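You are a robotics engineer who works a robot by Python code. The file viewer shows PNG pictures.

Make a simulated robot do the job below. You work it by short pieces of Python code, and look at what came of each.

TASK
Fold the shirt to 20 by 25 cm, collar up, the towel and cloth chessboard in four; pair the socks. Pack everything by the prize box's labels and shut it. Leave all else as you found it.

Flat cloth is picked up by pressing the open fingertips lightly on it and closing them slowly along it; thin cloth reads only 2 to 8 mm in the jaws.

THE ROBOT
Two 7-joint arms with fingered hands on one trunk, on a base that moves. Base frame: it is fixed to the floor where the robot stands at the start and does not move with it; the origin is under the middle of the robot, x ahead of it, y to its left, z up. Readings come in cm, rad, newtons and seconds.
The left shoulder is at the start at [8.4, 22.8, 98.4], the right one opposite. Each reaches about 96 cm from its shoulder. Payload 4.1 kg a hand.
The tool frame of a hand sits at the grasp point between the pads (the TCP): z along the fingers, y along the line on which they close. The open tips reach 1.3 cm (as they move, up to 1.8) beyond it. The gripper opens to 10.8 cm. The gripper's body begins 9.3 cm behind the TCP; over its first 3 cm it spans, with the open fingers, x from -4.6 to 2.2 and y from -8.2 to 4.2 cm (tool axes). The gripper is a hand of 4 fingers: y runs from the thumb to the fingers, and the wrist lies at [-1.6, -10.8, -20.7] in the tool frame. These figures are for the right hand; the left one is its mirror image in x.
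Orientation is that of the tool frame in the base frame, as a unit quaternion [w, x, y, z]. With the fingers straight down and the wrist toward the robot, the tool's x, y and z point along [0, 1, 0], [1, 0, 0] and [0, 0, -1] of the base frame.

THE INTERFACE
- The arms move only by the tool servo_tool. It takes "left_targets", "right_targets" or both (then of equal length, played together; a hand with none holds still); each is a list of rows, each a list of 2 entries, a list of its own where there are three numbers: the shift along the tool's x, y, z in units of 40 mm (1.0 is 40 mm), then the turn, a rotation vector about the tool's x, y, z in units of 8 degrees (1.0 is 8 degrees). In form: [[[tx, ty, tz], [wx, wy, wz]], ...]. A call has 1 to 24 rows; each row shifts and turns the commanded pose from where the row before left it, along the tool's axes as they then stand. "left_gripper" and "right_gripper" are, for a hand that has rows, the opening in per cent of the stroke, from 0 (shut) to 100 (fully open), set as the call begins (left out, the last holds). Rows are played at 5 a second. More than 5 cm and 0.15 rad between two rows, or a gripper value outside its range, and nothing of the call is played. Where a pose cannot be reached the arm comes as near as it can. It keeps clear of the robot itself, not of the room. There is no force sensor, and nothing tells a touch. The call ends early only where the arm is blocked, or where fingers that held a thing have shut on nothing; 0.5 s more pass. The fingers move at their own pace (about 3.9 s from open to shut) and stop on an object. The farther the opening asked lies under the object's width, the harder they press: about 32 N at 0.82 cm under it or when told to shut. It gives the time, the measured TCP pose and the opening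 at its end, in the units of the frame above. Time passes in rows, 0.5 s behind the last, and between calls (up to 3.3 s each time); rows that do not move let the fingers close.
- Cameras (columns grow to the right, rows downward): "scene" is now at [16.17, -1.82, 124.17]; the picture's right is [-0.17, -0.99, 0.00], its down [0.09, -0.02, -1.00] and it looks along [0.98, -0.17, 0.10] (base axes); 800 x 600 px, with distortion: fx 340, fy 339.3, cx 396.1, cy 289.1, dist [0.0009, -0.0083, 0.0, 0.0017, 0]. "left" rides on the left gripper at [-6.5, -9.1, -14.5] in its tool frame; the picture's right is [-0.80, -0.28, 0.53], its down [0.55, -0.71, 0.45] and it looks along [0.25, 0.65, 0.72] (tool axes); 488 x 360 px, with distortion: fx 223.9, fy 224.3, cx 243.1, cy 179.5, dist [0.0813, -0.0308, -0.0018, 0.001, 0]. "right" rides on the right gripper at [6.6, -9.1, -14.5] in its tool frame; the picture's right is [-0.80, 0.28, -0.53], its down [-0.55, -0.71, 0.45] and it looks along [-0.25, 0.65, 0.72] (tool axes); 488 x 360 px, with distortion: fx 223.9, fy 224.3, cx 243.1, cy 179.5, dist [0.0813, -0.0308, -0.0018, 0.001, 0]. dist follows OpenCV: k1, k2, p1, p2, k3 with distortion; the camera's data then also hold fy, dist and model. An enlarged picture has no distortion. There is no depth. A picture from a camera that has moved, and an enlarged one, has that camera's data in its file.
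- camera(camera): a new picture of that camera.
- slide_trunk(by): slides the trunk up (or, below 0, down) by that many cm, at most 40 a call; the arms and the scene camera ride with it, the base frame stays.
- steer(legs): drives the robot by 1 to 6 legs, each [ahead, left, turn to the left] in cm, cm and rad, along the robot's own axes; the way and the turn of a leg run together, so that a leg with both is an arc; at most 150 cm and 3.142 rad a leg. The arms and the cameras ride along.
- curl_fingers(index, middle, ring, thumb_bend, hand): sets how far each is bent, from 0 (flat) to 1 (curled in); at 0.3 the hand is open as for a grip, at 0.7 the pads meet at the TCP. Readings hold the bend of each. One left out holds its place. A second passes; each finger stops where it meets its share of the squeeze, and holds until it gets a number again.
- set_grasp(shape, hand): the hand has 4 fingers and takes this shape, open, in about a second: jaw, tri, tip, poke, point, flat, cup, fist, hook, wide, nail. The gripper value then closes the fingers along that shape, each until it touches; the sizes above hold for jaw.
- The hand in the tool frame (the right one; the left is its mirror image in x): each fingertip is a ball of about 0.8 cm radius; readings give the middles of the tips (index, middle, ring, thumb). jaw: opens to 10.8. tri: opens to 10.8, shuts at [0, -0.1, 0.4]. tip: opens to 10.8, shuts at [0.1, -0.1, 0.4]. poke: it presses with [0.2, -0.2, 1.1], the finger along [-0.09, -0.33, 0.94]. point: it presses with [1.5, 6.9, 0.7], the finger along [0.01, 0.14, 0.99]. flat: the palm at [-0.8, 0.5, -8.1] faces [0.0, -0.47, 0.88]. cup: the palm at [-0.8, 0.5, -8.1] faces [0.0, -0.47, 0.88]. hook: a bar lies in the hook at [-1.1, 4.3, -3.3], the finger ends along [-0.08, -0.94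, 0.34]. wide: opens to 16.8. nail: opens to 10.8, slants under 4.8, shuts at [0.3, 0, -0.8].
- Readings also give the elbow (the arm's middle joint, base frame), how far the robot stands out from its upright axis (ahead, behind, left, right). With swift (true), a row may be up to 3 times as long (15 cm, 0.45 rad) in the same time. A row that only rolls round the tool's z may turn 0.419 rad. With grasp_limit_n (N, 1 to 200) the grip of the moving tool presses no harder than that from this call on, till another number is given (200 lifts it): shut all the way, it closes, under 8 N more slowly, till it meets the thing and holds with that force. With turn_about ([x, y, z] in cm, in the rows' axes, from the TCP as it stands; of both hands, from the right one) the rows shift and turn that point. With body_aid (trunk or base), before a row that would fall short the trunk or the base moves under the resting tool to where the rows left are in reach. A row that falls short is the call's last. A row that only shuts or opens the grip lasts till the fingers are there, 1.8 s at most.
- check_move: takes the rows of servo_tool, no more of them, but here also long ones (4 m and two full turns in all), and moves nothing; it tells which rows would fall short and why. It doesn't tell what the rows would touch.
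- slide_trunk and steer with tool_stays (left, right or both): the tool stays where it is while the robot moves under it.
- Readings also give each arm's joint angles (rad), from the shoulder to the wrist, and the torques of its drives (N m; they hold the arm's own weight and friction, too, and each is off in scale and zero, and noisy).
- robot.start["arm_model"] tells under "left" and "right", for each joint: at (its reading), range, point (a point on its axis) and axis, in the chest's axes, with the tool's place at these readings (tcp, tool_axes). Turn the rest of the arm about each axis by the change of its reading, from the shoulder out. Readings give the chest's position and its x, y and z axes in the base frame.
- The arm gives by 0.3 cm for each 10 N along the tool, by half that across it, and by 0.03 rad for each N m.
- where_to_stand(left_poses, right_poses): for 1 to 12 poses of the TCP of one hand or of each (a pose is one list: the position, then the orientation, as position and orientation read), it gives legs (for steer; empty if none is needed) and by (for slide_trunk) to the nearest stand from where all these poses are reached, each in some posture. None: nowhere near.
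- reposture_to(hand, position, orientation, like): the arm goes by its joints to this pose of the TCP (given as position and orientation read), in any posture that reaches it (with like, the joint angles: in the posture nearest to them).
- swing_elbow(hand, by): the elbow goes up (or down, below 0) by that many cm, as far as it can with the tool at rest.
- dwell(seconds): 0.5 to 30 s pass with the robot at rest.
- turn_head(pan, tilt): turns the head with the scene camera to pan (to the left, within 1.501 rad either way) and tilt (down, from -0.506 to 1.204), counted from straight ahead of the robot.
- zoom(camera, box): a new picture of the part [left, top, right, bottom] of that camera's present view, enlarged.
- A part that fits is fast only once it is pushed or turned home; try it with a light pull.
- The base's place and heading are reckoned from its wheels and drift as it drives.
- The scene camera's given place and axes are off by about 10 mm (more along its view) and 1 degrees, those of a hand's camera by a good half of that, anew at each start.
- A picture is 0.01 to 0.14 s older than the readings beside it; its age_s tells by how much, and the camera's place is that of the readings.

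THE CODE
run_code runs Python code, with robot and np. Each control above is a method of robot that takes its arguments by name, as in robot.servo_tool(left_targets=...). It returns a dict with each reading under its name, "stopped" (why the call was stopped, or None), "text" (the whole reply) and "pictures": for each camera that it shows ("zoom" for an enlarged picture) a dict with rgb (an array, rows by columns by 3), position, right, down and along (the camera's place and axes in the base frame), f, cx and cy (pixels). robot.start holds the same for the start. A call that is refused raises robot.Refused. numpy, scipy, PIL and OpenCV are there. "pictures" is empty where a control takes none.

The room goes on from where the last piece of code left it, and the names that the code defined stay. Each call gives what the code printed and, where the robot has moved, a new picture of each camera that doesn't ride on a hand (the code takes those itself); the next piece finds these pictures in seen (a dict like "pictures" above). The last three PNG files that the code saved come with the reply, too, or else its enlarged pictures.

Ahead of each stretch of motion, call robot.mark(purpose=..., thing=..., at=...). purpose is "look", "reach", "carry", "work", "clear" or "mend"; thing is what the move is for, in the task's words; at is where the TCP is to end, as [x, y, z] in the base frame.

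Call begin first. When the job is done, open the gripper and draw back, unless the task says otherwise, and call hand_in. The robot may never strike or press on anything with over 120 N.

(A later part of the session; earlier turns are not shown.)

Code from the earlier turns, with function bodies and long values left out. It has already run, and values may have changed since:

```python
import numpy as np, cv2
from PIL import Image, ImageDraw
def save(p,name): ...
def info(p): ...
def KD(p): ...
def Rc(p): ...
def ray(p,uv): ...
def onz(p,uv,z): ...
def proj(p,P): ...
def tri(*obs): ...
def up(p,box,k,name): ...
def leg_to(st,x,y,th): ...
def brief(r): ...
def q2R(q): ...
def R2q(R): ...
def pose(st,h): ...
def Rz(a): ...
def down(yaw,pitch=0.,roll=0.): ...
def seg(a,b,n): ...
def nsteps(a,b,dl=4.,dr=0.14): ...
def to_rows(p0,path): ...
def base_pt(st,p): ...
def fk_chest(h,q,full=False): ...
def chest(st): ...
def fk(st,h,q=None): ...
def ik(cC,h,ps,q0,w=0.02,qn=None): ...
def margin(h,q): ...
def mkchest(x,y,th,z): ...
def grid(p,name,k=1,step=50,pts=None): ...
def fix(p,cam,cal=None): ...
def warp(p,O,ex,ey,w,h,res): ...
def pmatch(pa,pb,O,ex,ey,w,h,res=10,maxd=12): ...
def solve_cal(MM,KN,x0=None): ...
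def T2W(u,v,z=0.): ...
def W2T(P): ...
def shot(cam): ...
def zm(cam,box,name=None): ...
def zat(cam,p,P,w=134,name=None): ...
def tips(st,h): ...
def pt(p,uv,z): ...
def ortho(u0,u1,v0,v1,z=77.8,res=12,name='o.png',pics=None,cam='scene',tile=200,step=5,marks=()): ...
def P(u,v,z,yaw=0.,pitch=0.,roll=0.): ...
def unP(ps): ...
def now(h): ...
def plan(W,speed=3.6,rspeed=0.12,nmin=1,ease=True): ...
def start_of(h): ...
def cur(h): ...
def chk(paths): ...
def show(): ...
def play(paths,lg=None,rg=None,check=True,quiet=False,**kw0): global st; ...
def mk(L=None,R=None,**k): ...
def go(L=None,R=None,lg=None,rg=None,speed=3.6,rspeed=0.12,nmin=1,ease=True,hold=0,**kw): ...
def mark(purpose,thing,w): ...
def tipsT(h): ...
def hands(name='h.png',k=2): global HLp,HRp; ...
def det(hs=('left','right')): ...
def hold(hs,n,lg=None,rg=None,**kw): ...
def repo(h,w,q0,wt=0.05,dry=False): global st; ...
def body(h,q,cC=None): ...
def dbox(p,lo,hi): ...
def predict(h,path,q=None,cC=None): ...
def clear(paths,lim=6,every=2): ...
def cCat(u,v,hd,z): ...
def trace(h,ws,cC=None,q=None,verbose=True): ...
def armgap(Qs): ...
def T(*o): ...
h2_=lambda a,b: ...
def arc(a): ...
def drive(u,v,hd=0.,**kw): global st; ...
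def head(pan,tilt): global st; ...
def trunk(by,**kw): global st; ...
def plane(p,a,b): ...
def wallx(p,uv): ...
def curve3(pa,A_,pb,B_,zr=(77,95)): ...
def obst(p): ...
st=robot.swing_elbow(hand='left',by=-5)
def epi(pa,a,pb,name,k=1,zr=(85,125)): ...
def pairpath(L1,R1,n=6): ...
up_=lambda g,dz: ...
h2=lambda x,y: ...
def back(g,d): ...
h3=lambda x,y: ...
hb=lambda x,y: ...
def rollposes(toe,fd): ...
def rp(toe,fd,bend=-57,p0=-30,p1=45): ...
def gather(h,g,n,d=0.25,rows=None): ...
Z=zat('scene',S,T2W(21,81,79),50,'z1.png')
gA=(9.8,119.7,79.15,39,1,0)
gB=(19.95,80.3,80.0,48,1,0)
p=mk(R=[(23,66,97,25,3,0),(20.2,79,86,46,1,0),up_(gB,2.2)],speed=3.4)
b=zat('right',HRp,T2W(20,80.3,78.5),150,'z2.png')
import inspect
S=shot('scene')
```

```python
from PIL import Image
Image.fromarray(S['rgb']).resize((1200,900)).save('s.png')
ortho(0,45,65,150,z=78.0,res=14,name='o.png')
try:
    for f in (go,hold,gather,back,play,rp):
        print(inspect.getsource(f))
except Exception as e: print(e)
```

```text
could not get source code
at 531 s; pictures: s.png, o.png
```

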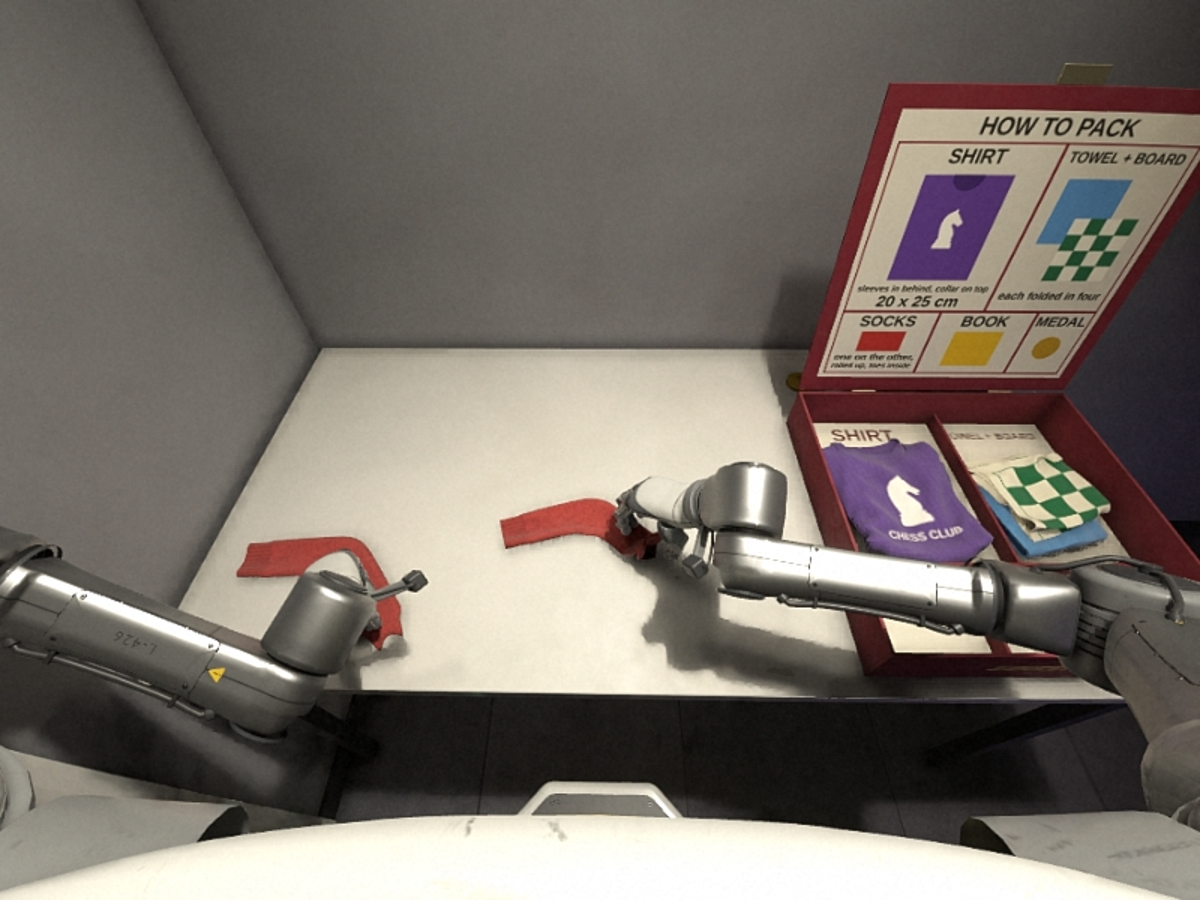

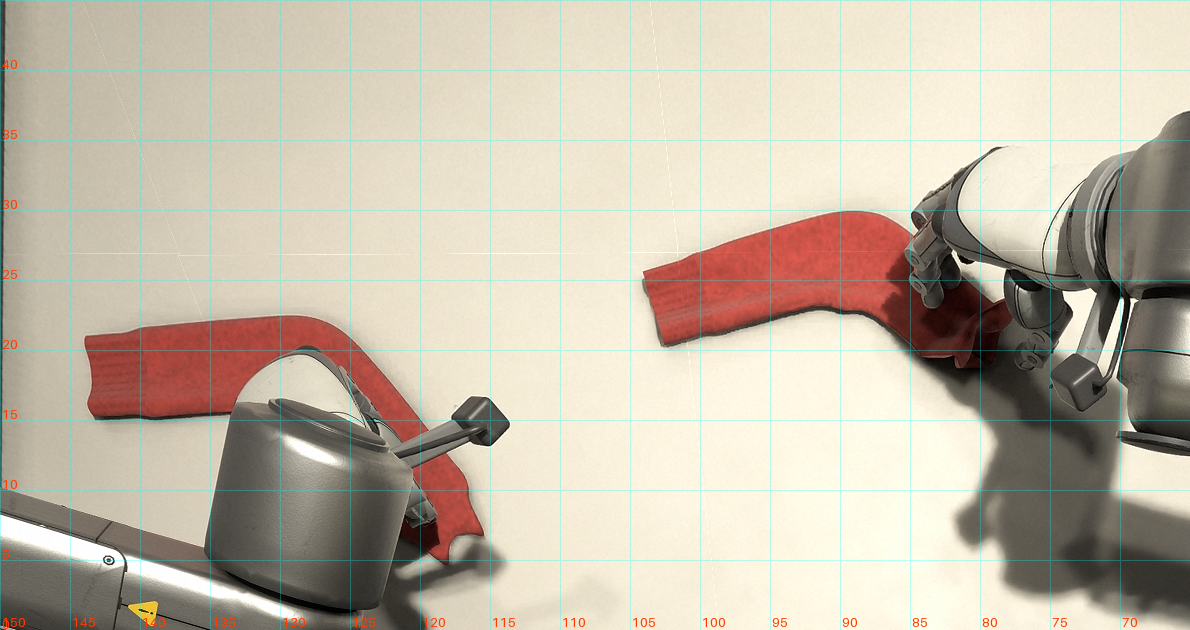

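```python
import re
src=open('helpers.py').read()
def showdef(n):
    ms=list(re.finditer(r'^def '+n+r'\(.*?(?=^\S)',src+'\nX',flags=re.S|re.M))
    print(ms[-1].group(0) if ms else 'no '+n)
for n in ('go','hold','gather','back','play','mk','rp','P','trace','chk','clear'): showdef(n)
```

```text
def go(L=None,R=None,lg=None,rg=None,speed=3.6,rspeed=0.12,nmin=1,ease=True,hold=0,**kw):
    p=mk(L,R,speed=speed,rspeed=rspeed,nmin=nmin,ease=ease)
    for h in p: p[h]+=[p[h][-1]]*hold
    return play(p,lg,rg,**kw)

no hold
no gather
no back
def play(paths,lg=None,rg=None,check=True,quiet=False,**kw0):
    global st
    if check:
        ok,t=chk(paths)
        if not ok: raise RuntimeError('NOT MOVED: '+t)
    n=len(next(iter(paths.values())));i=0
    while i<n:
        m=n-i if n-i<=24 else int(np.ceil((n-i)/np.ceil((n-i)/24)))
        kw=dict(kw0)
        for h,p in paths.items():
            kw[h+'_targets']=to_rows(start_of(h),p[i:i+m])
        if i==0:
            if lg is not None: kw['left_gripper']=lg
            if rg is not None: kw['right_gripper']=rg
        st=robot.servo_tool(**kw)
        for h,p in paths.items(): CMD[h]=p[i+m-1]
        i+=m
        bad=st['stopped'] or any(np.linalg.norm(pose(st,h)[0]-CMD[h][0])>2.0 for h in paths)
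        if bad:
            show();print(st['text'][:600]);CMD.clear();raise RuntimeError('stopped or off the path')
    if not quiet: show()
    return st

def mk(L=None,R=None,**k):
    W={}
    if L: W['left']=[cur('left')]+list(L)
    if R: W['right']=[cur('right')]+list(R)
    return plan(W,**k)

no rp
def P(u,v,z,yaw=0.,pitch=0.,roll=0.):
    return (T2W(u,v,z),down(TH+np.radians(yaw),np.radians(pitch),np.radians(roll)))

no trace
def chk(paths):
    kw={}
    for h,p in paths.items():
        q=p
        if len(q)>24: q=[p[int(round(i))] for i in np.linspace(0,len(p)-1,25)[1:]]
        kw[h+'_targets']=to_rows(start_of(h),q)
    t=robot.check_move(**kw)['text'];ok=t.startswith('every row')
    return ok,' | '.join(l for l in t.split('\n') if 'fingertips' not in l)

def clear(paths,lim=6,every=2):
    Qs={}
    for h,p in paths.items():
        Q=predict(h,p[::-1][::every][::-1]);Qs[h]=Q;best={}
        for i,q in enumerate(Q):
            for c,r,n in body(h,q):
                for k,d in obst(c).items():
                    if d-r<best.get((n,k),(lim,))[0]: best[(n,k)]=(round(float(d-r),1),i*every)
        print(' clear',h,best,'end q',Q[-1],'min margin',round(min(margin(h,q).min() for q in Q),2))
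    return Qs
at 531 s; pictures: none, as the robot has not moved
```

```python
def fw(g,d): return back(g,-d)
print(gA,gB, back(gA,1.0))
mark('reach','socks (toe of the left sock; smooth the toe of the other)',gA)
go(L=[gA],R=[gB],speed=1.6,quiet=True)
g1=fw(gB,1.3)
mark('work','socks',g1)
# left: gather with the thumb at rest; right: close to 31 % with the fingers at rest
n=6
Lp=[P(*back(gA,0.25*(i+1))) for i in range(n)]
Rp=[P(*fw(gB,min(1.3,0.3*(i+1)))) for i in range(n)]
play({'left':Lp,'right':Rp},lg=0,rg=31)
print(tipsT('right')); print(tipsT('left'))
hands('h.png')
```

```text
(9.8, 119.7, 79.15, 39, 1, 0) (19.95, 80.3, 80.0, 48, 1, 0) (np.float64(9.02285403854303), np.float64(119.07067960895017), 79.15, 39, 1, 0)
t 533.6 stopped None base [-30.83  87.73] -0.003 chest 129.7
  left [  8.7  118.93  79.38  38.98   0.98  -0.1 ] err [0.07 0.18 0.23] w 0.65 elbow [ -2. 142. 118.] q [ 0.79  1.1  -1.98  2.27  0.02 -1.56  2.58]
  right [20.79 81.17 79.86 47.8   0.91 -0.33] err [-0.03 -0.09 -0.14] w 3.28 elbow [ -2.  43. 105.] q [ 0.57  0.72 -1.25  1.95  0.37 -0.85  0.63]
[[21.78 83.48 79.5 ]
 [23.17 82.24 79.53]
 [24.51 81.21 79.94]
 [19.25 79.17 79.53]]
[[  9.84 118.77  78.99]
 [  8.84 120.35  78.99]
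 [  7.45 121.52  79.41]
 [  7.73 118.07  79.03]]
at 534 s; pictures: scene, h.png
```

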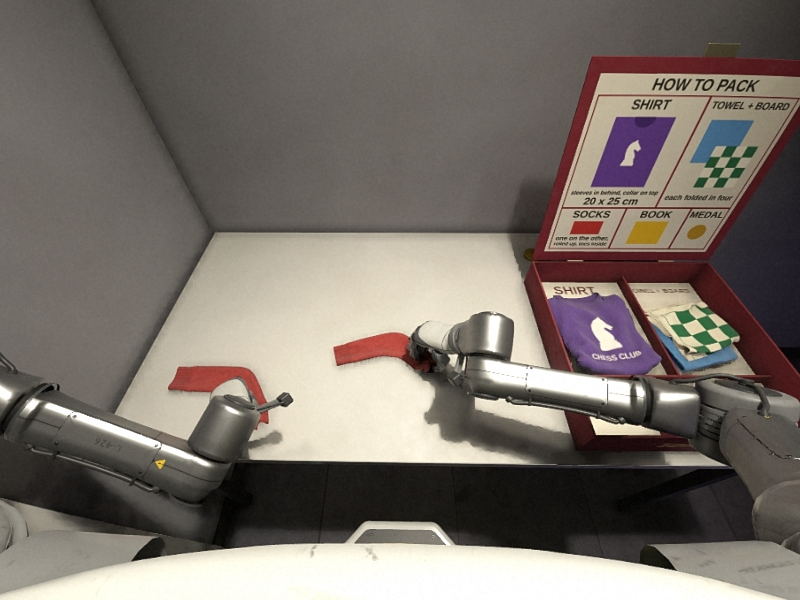

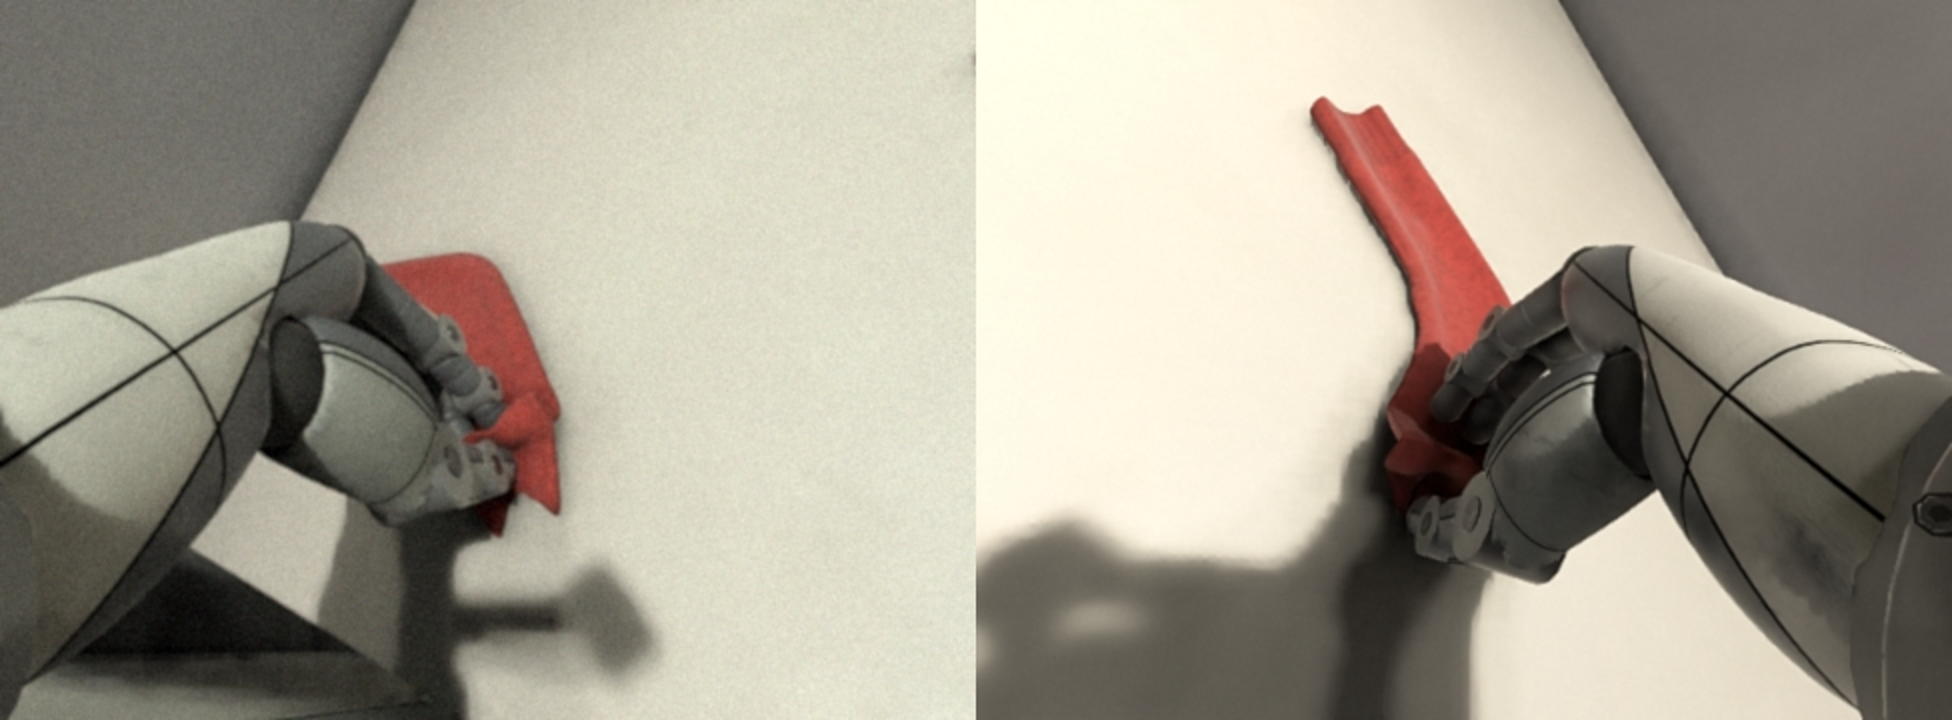

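```python
g2=(g1[0],g1[1],79.1,48,1,0)
go(R=[g2],speed=0.6,quiet=True,hold=1)
n=7
play({'right':[P(*fw(g2,1.9*(i+1)/n)) for i in range(n)]},rg=66)
print(tipsT('right'))
hands('h.png')
```

```text
t 541.2 stopped None base [-30.83  87.73] -0.003 chest 129.69
  left [  8.66 118.87  79.38  38.88   0.78  -0.21] err [0.03 0.11 0.23] w 0.0 elbow [ -2. 142. 118.] q [ 0.79  1.1  -1.98  2.27  0.02 -1.56  2.58]
  right [22.1  82.68 79.19 47.91  1.12 -0.23] err [ 0.01 -0.    0.09] w 3.11 elbow [ -1.  44. 105.] q [ 0.59  0.67 -1.25  1.89  0.38 -0.84  0.62]
[[22.55 84.43 79.01]
 [24.39 83.76 78.98]
 [25.81 82.55 79.12]
 [21.19 81.75 79.12]]
at 542 s; pictures: scene, h.png
```

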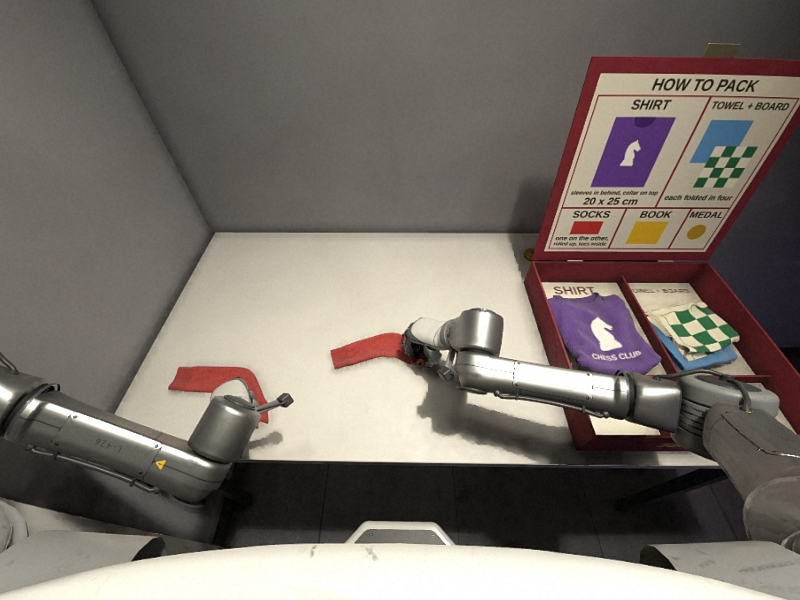

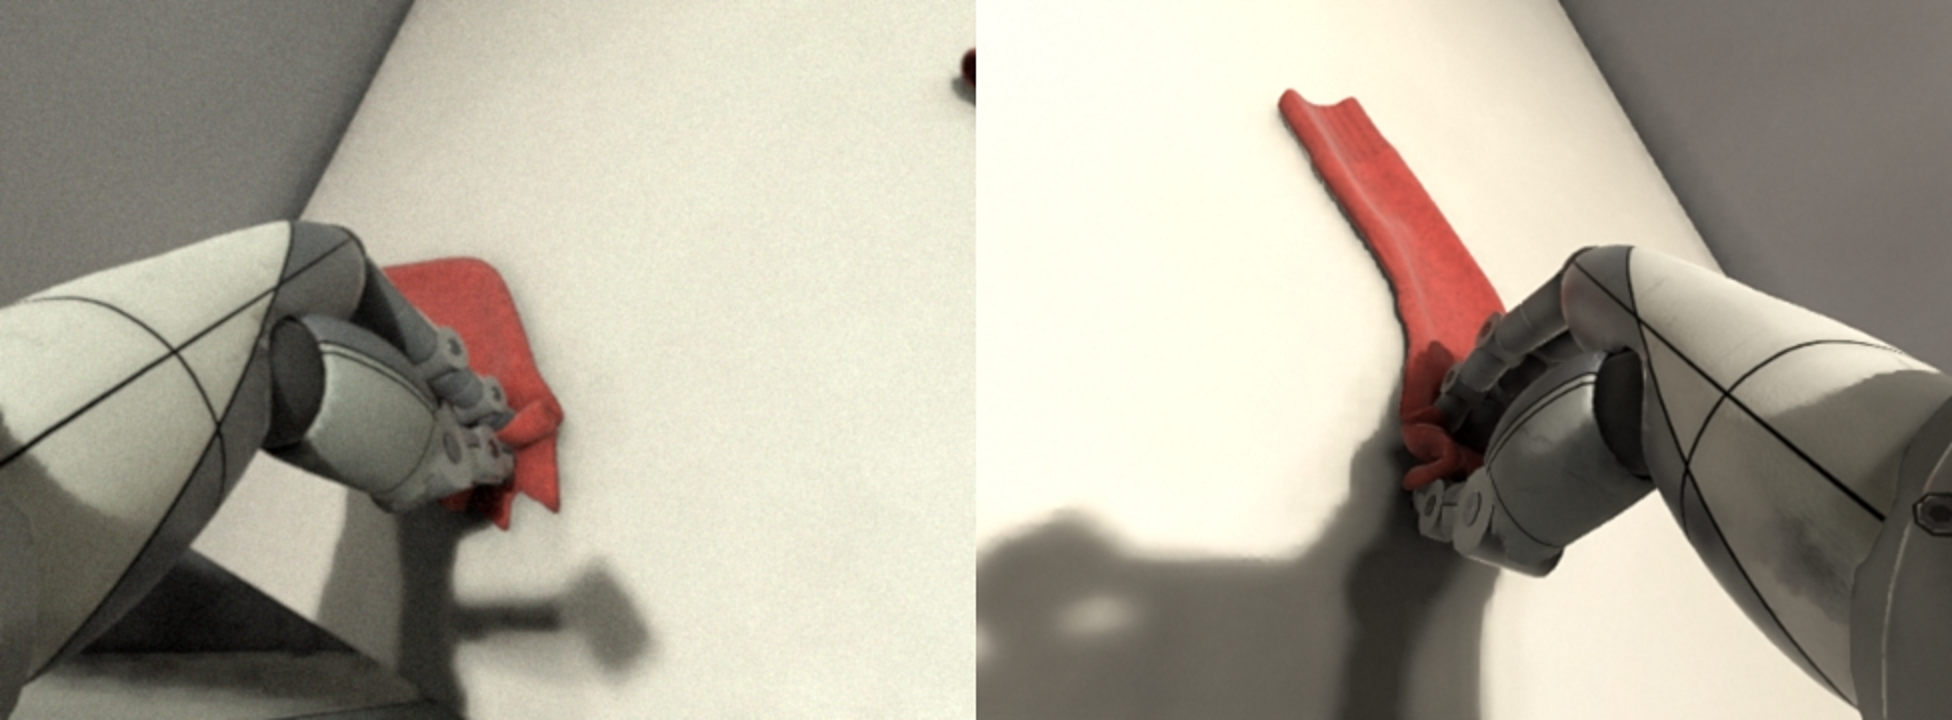

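```python
print(st['text'][:2500])
zm('right',(170,160,300,280),'z.png')
```

```text
time_s: 541.2
left_position: [77.35, 102.36, 79.38]
left_orientation: [0.005, 0.495, 0.869, 0.005]
left_width: 0.0
left_shape: jaw
left_bend: [0.68, 0.71, 0.72, 0.7]
left_fingertips: [[-0.95, 0.38, 0.49], [1.17, 0.32, 0.41], [2.83, -0.04, 0.05], [-0.13, -0.83, 0.4]]
left_joint angles: [0.789, 1.103, -1.983, 2.271, 0.017, -1.56, 2.581]
left_joint torques: [9.48, 8.08, -0.41, 4.15, -0.15, -0.05, -0.19]
left_elbow: [69.61, 126.8, 117.7]
right_position: [85.48, 64.62, 79.19]
right_orientation: [0.006, 0.425, 0.905, 0.008]
right_width: 3.11
right_shape: jaw
right_bend: [0.66, 0.59, 0.57, 0.61]
right_fingertips: [[0.85, 1.6, 0.21], [-0.97, 2.34, 0.26], [-2.83, 2.39, 0.13], [0.05, -1.3, 0.04]]
right_joint angles: [0.588, 0.672, -1.25, 1.888, 0.382, -0.841, 0.621]
right_joint torques: [13.13, 4.86, 5.98, 4.93, -0.72, -0.07, 0.29]
right_elbow: [56.7, 29.9, 104.7]
right joints allow a turn about the tool's z of: [2.094, -0.698]
trunk travel left (down, up): [-80.3, 13.7]
robot x, y, heading: [33.81, 77.19, -0.146]
stands out: [60.0, 29.0, 62.0, 50.0]
chest position: [34.2, 77.09, 129.69]
chest axes: [[0.9891, -0.1472, -0.0021], [0.1472, 0.9891, -0.0001], [0.0021, -0.0002, 1.0]]
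head pan, tilt: [0.002, 0.85]
at 543 s; pictures: z.png
```

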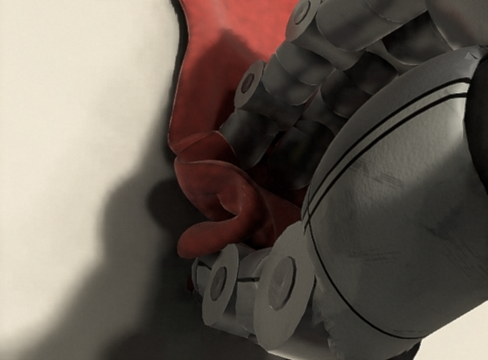

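```python
c=fw(g2,1.9)
ws=[back((c[0],c[1],z,48,1,0),d) for z,d in ((79.3,0),(79.45,0.05),(79.55,0.15),(79.62,0.3),(79.68,0.45),(79.7,0.6),(79.7,0.7),(79.7,0.7))]
play({'right':[P(*w) for w in ws]},rg=66)
print(tipsT('right'),st['right_bend'])
zm('right',(150,140,320,300),'z.png')
```

```text
t 545.6 stopped None base [-30.83  87.73] -0.003 chest 129.69
  left [  8.66 118.87  79.38  38.88   0.78  -0.21] err [0.03 0.11 0.23] w 0.0 elbow [ -2. 142. 118.] q [ 0.79  1.1  -1.98  2.27  0.02 -1.56  2.58]
  right [21.64 82.04 79.64 47.8   0.87 -0.23] err [ 0.01 -0.12 -0.06] w 2.79 elbow [ -2.  44. 105.] q [ 0.58  0.69 -1.25  1.92  0.38 -0.85  0.62]
[[22.35 84.13 79.27]
 [23.88 83.08 79.27]
 [24.77 81.33 79.65]
 [20.38 80.4  79.28]] [0.61, 0.59, 0.64, 0.6]
at 546 s; pictures: scene, z.png
```

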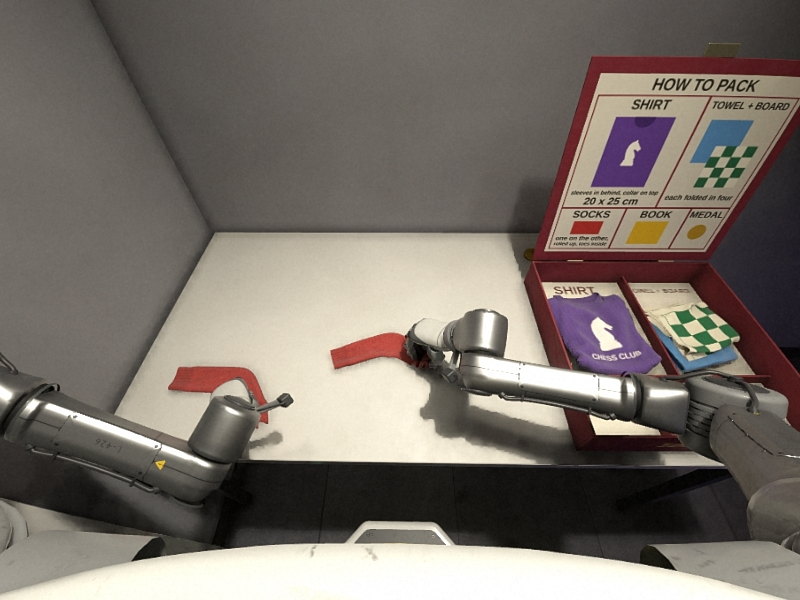

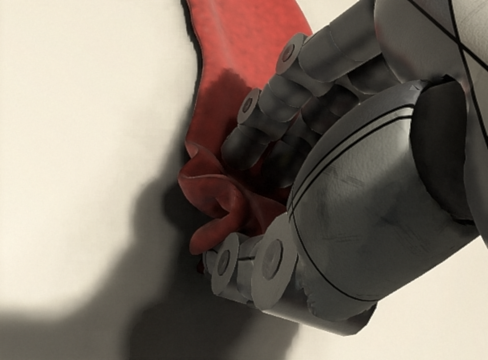

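```python
c=unP(cur('right'))
ws=[(c[0],c[1],z,48,1,0) for z in (79.75,79.8,79.8,79.8,79.8,79.8,79.8)]
play({'right':[P(*w) for w in ws]},rg=74)
print(tipsT('right'),st['right_bend'])
zm('right',(150,140,320,300),'z.png')
```

```text
Traceback (most recent call last):
  File "code197", line 1, in <module>
    c=unP(cur('right'))
TypeError: Argument 'other' has incorrect type (expected scipy.spatial.transform._rotation.Rotation, got numpy.float64)
at 546 s; pictures: none, as the robot has not moved
```

```python
c=cur('right'); print(c)
ws=[(c[0],c[1],z,48,1,0) for z in (79.75,79.8,79.8,79.8,79.8,79.8,79.8)]
play({'right':[P(*w) for w in ws]},rg=74)
print(tipsT('right'),st['right_bend'])
zm('right',(150,140,320,300),'z.png')
```

```text
[21.62 82.16 79.7  48.    1.   -0.  ]
t 548.3 stopped None base [-30.83  87.73] -0.003 chest 129.69
  left [  8.66 118.87  79.38  38.88   0.78  -0.21] err [0.03 0.11 0.23] w 0.0 elbow [ -2. 142. 118.] q [ 0.79  1.1  -1.98  2.27  0.02 -1.56  2.58]
  right [21.61 82.05 79.69 47.8   0.91 -0.33] err [-0.02 -0.11 -0.11] w 7.92 elbow [ -2.  44. 105.] q [ 0.58  0.69 -1.25  1.92  0.38 -0.85  0.62]
[[24.12 86.19 79.33]
 [25.5  84.97 79.36]
 [26.91 83.71 79.7 ]
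 [18.79 78.17 79.34]] [0.41, 0.4, 0.41, 0.4]
at 548 s; pictures: scene, z.png
```

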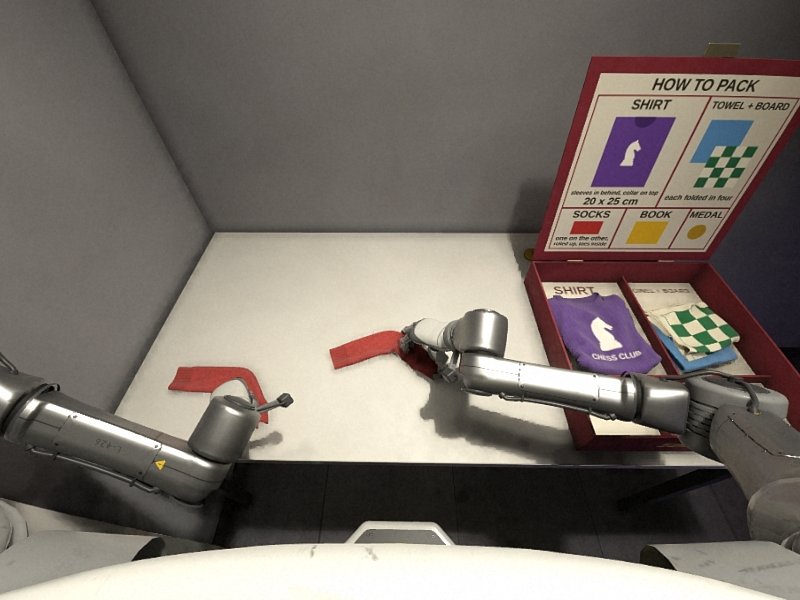

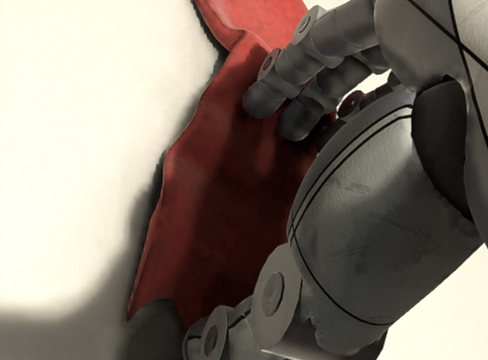

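```python
S=shot('scene'); hands('h.png')
ortho(8,36,70,110,z=78.2,res=26,name='o.png')
```

```text
at 548 s; pictures: h.png, o.png
```

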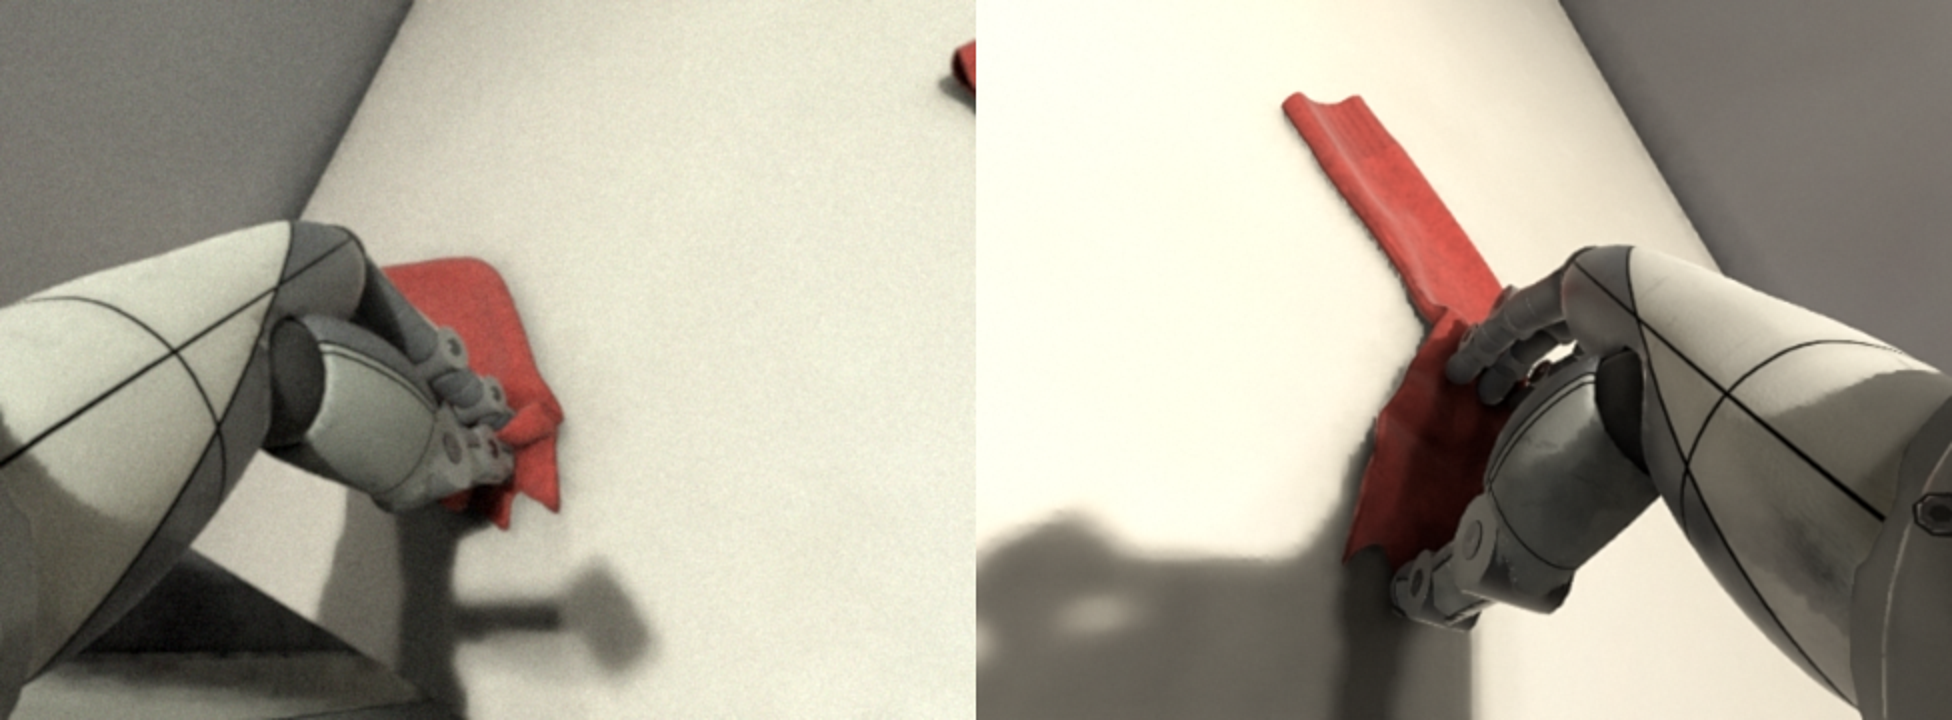

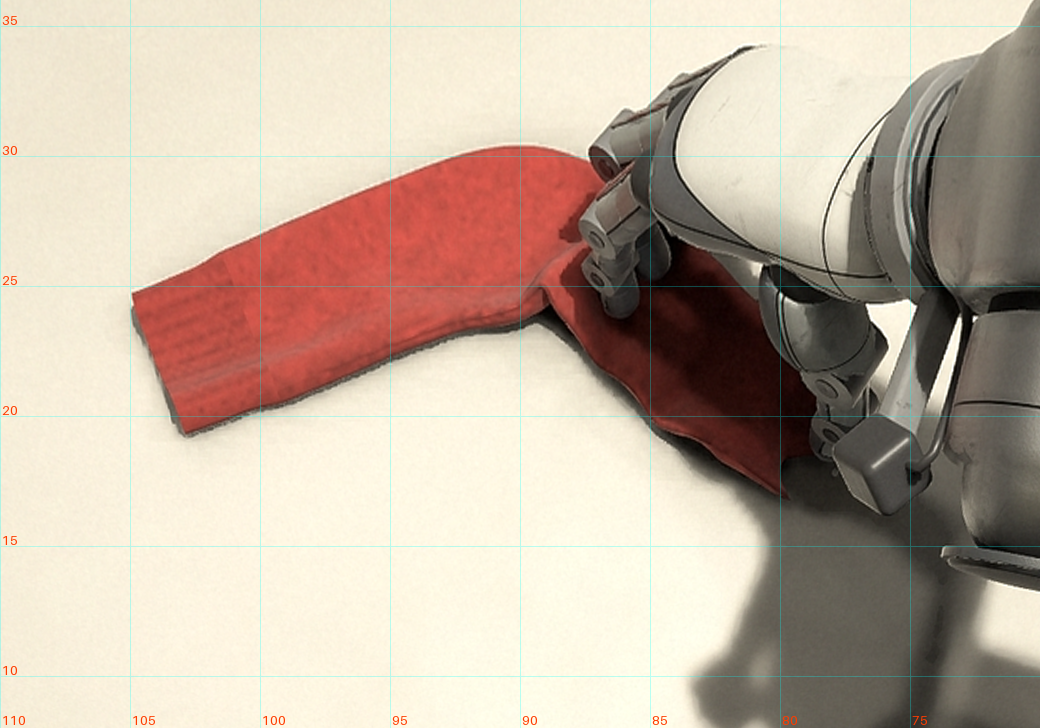

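```python
c=cur('right'); c=(c[0],c[1],79.7,48,1,0)
mark('work','socks',back(c,1.3))
go(R=[back(c,1.3)],speed=0.5,quiet=True,ease=False)
r1=up_(back(c,1.8),4)
L1=[(9.2,119.0,82,39,2,0),(12.5,118.5,87.5,41,4,0),(16.0,112,89.5,44,5,0)]
R1=[r1,(22,70,93,48,1,0),(24,52,100,55,8,0)]
p=mk(L=L1,R=R1,speed=2.8)
print(chk(p)); Qs=clear(p); print(armgap(Qs))
```

```text
(True, 'every row is in reach')
 clear left {('upper', 'leftwall'): (3.0, 2)} end q [ 1.    0.97 -1.79  2.38  0.4  -1.86  2.58] min margin 0.1
 clear right {} end q [ 0.71  1.55 -0.99  2.07  1.82 -0.53 -0.49] min margin 0.27
 arm gap (24.2, 'cam', 'cam', 0)
None
at 549 s; pictures: scene
```

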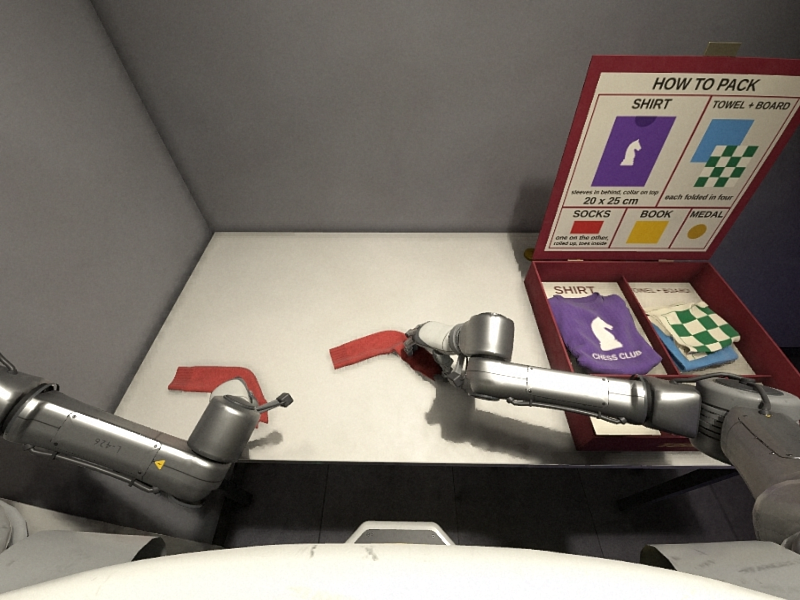

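```python
L2=L1+[(20,103,89.5,46,5,0),(24,92,89.5,48,5,0),(24.5,85,88,50,5,0),(22,82,84,50,8,0),(19.8,79.8,81,50,8,0)]
p2=mk(L=L2,speed=2.8)
print(chk(p2)); Qs=clear(p2)
for q in Qs['left']: print(np.round(q,2))
```

```text
(False, 'left hand would fall short: row 18, 19, 20, 21 (row 18: the arm would meet the other arm; short by 2.6 cm and 0.035 rad; the last pose is in reach with the trunk moved by 10.0 cm; with body_aid the robot looks for a place from which the rows are in reach)')
 clear left {('upper', 'leftwall'): (3.0, 2)} end q [ 1.07  0.01 -1.71  1.49  0.69 -1.97  2.69] min margin 0.01
[ 0.81  1.12 -1.98  2.3   0.03 -1.58  2.57]
[ 0.89  1.16 -1.93  2.4   0.12 -1.66  2.54]
[ 0.96  1.09 -1.85  2.42  0.28 -1.76  2.54]
[ 1.01  0.94 -1.78  2.37  0.42 -1.87  2.58]
[ 1.04  0.79 -1.71  2.27  0.53 -1.93  2.6 ]
[ 1.08  0.65 -1.66  2.16  0.61 -1.97  2.61]
[ 1.11  0.52 -1.62  2.02  0.67 -1.98  2.6 ]
[ 1.14  0.37 -1.59  1.87  0.72 -2.    2.6 ]
[ 1.15  0.22 -1.59  1.7   0.74 -1.99  2.61]
[ 1.11  0.1  -1.67  1.58  0.71 -1.99  2.67]
[ 1.07  0.01 -1.71  1.49  0.69 -1.97  2.69]
at 549 s; pictures: scene
```

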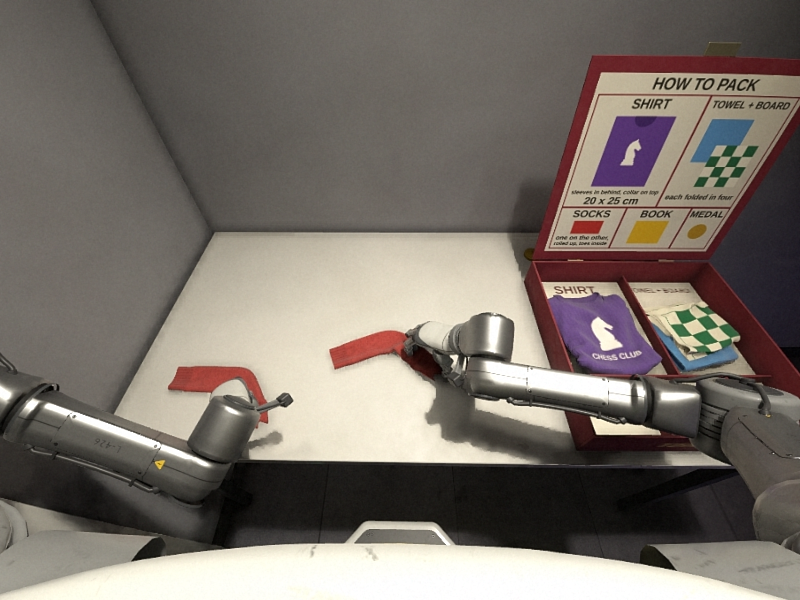

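```python
mark('carry','sock (onto the other sock)',L1[-1])
play(p)
S=shot('scene'); hands('h.png')
ortho(0,40,70,150,z=78.2,res=15,name='o.png')
```

```text
t 553.7 stopped None base [-30.83  87.73] -0.003 chest 129.5
  left [ 16.   112.15  89.41  43.81   4.66  -0.05] err [-0.    0.15 -0.09] w 0.0 elbow [  5. 137. 120.] q [ 0.99  0.98 -1.79  2.4   0.38 -1.86  2.57]
  right [23.94 51.99 99.94 55.02  8.03 -0.03] err [-0.06 -0.01 -0.06] w 7.94 elbow [-12.  27. 133.] q [ 0.82  1.59 -1.13  2.09  1.85 -0.47 -0.5 ]
at 555 s; pictures: scene, h.png, o.png
```

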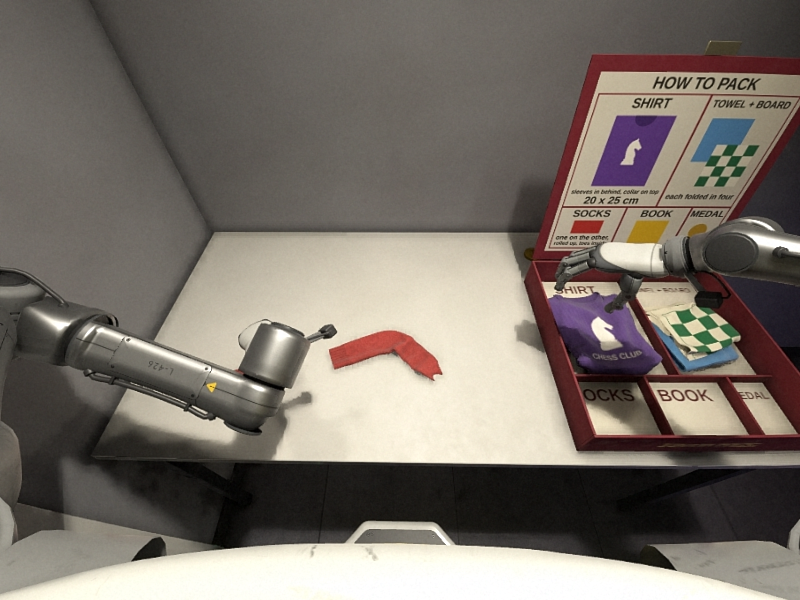

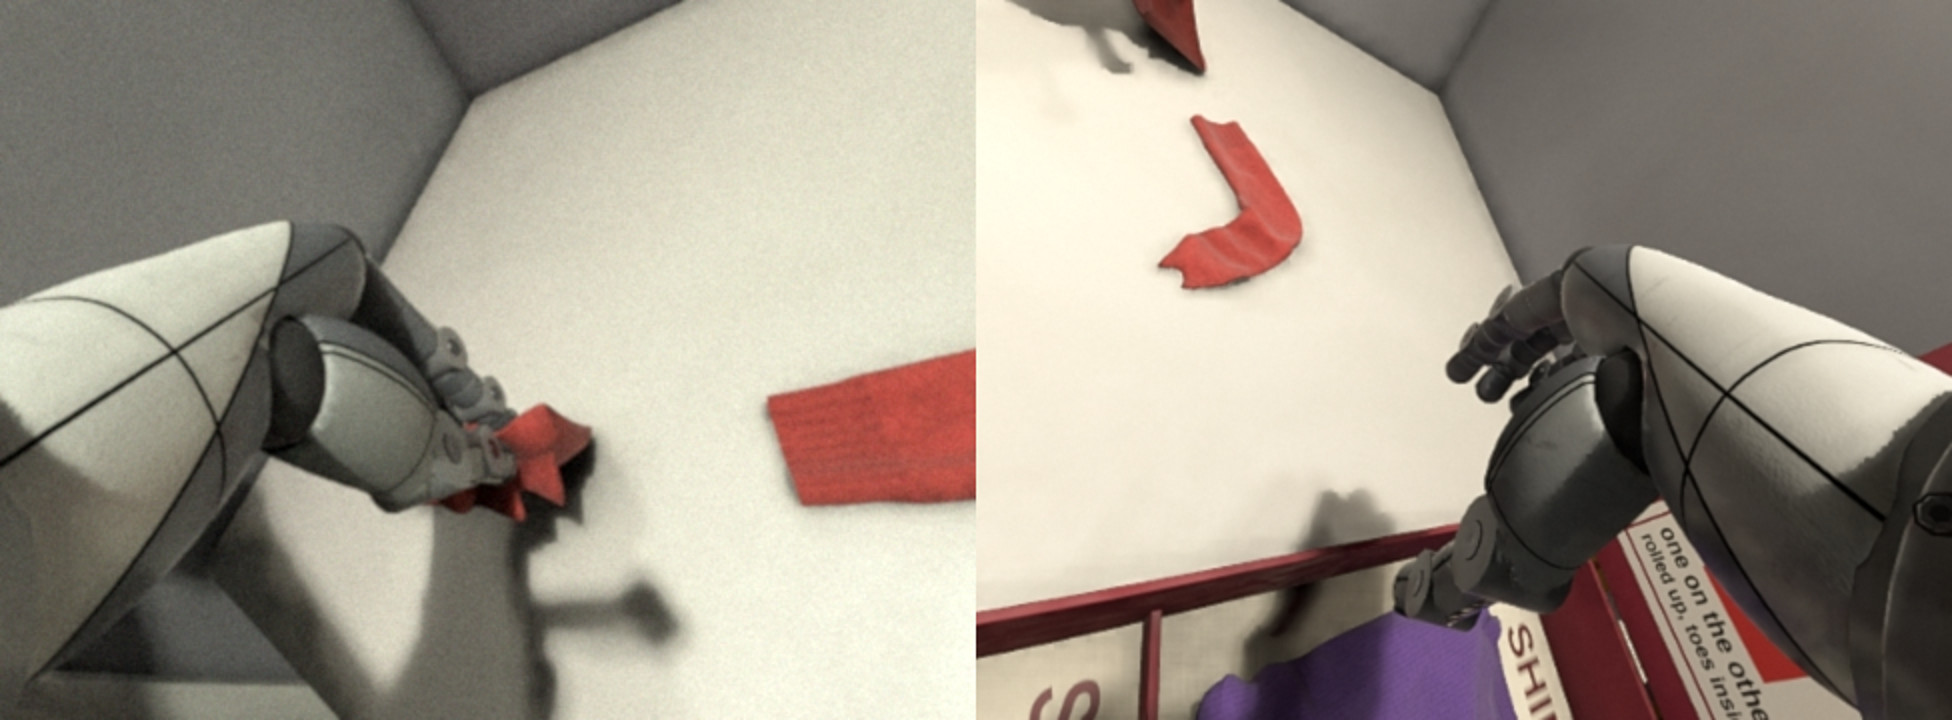

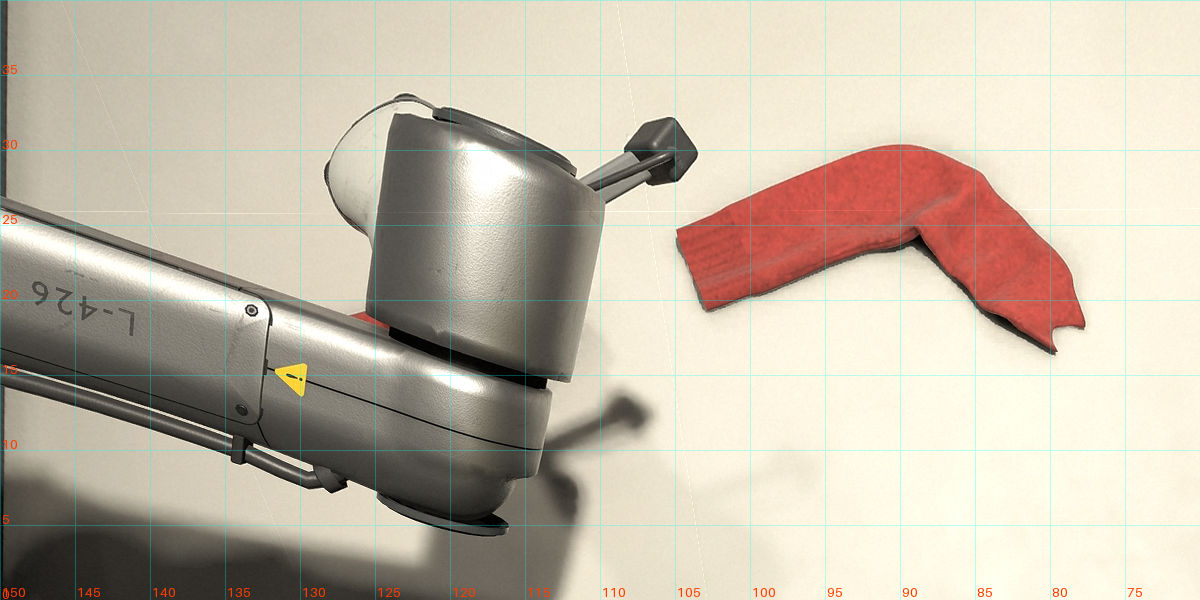

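```python
print(T((HLp,(592/2,430/2)),(HRp,((1203-976)/2,72/2))))
zm('right',(40,0,170,70),'z.png')
zm('left',(200,170,330,290),'z2.png')
print(W2T(HRp['position']),W2T(HLp['position']))
```

```text
(array([ 21.11, 113.98,  77.97]), array([0.05, 0.05]))
[ 12.45  46.62 113.75] [ 12.74 100.19 103.3 ]
at 555 s; pictures: z.png, z2.png
```

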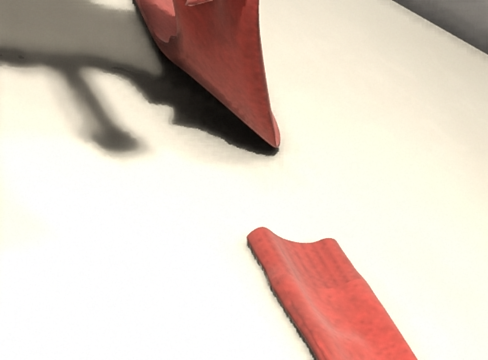

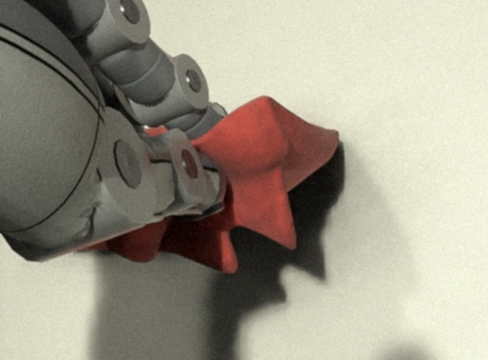

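```python
L2=[(16.8,108.5,91.8,45,5,-3),(19.3,103,92.0,46,5,-5),(22.2,95.5,91.5,48,5,-7)]
p2=mk(L=L2,speed=2.2)
print(chk(p2)); Qs=clear(p2)
play(p2)
S=shot('scene'); hands('h.png')
zm('right',(40,0,240,150),'z.png')
ortho(5,40,70,130,z=78.4,res=18,name='o.png')
```

```text
(True, 'every row is in reach')
 clear left {} end q [ 1.09  0.56 -1.62  2.13  0.58 -2.    2.68] min margin 0.0
t 557.8 stopped None base [-30.83  87.73] -0.003 chest 129.6
  left [22.16 95.69 91.46 47.7   4.93 -6.94] err [-0.04  0.19 -0.04] w 0.0 elbow [ 12. 123. 116.] q [ 1.1   0.57 -1.63  2.15  0.58 -2.    2.7 ]
  right [23.93 51.94 99.91 54.92  8.07 -0.13] err [-0.07 -0.06 -0.09] w 7.94 elbow [-12.  27. 133.] q [ 0.82  1.59 -1.13  2.09  1.85 -0.47 -0.5 ]
at 558 s; pictures: scene, h.png, z.png, o.png
```

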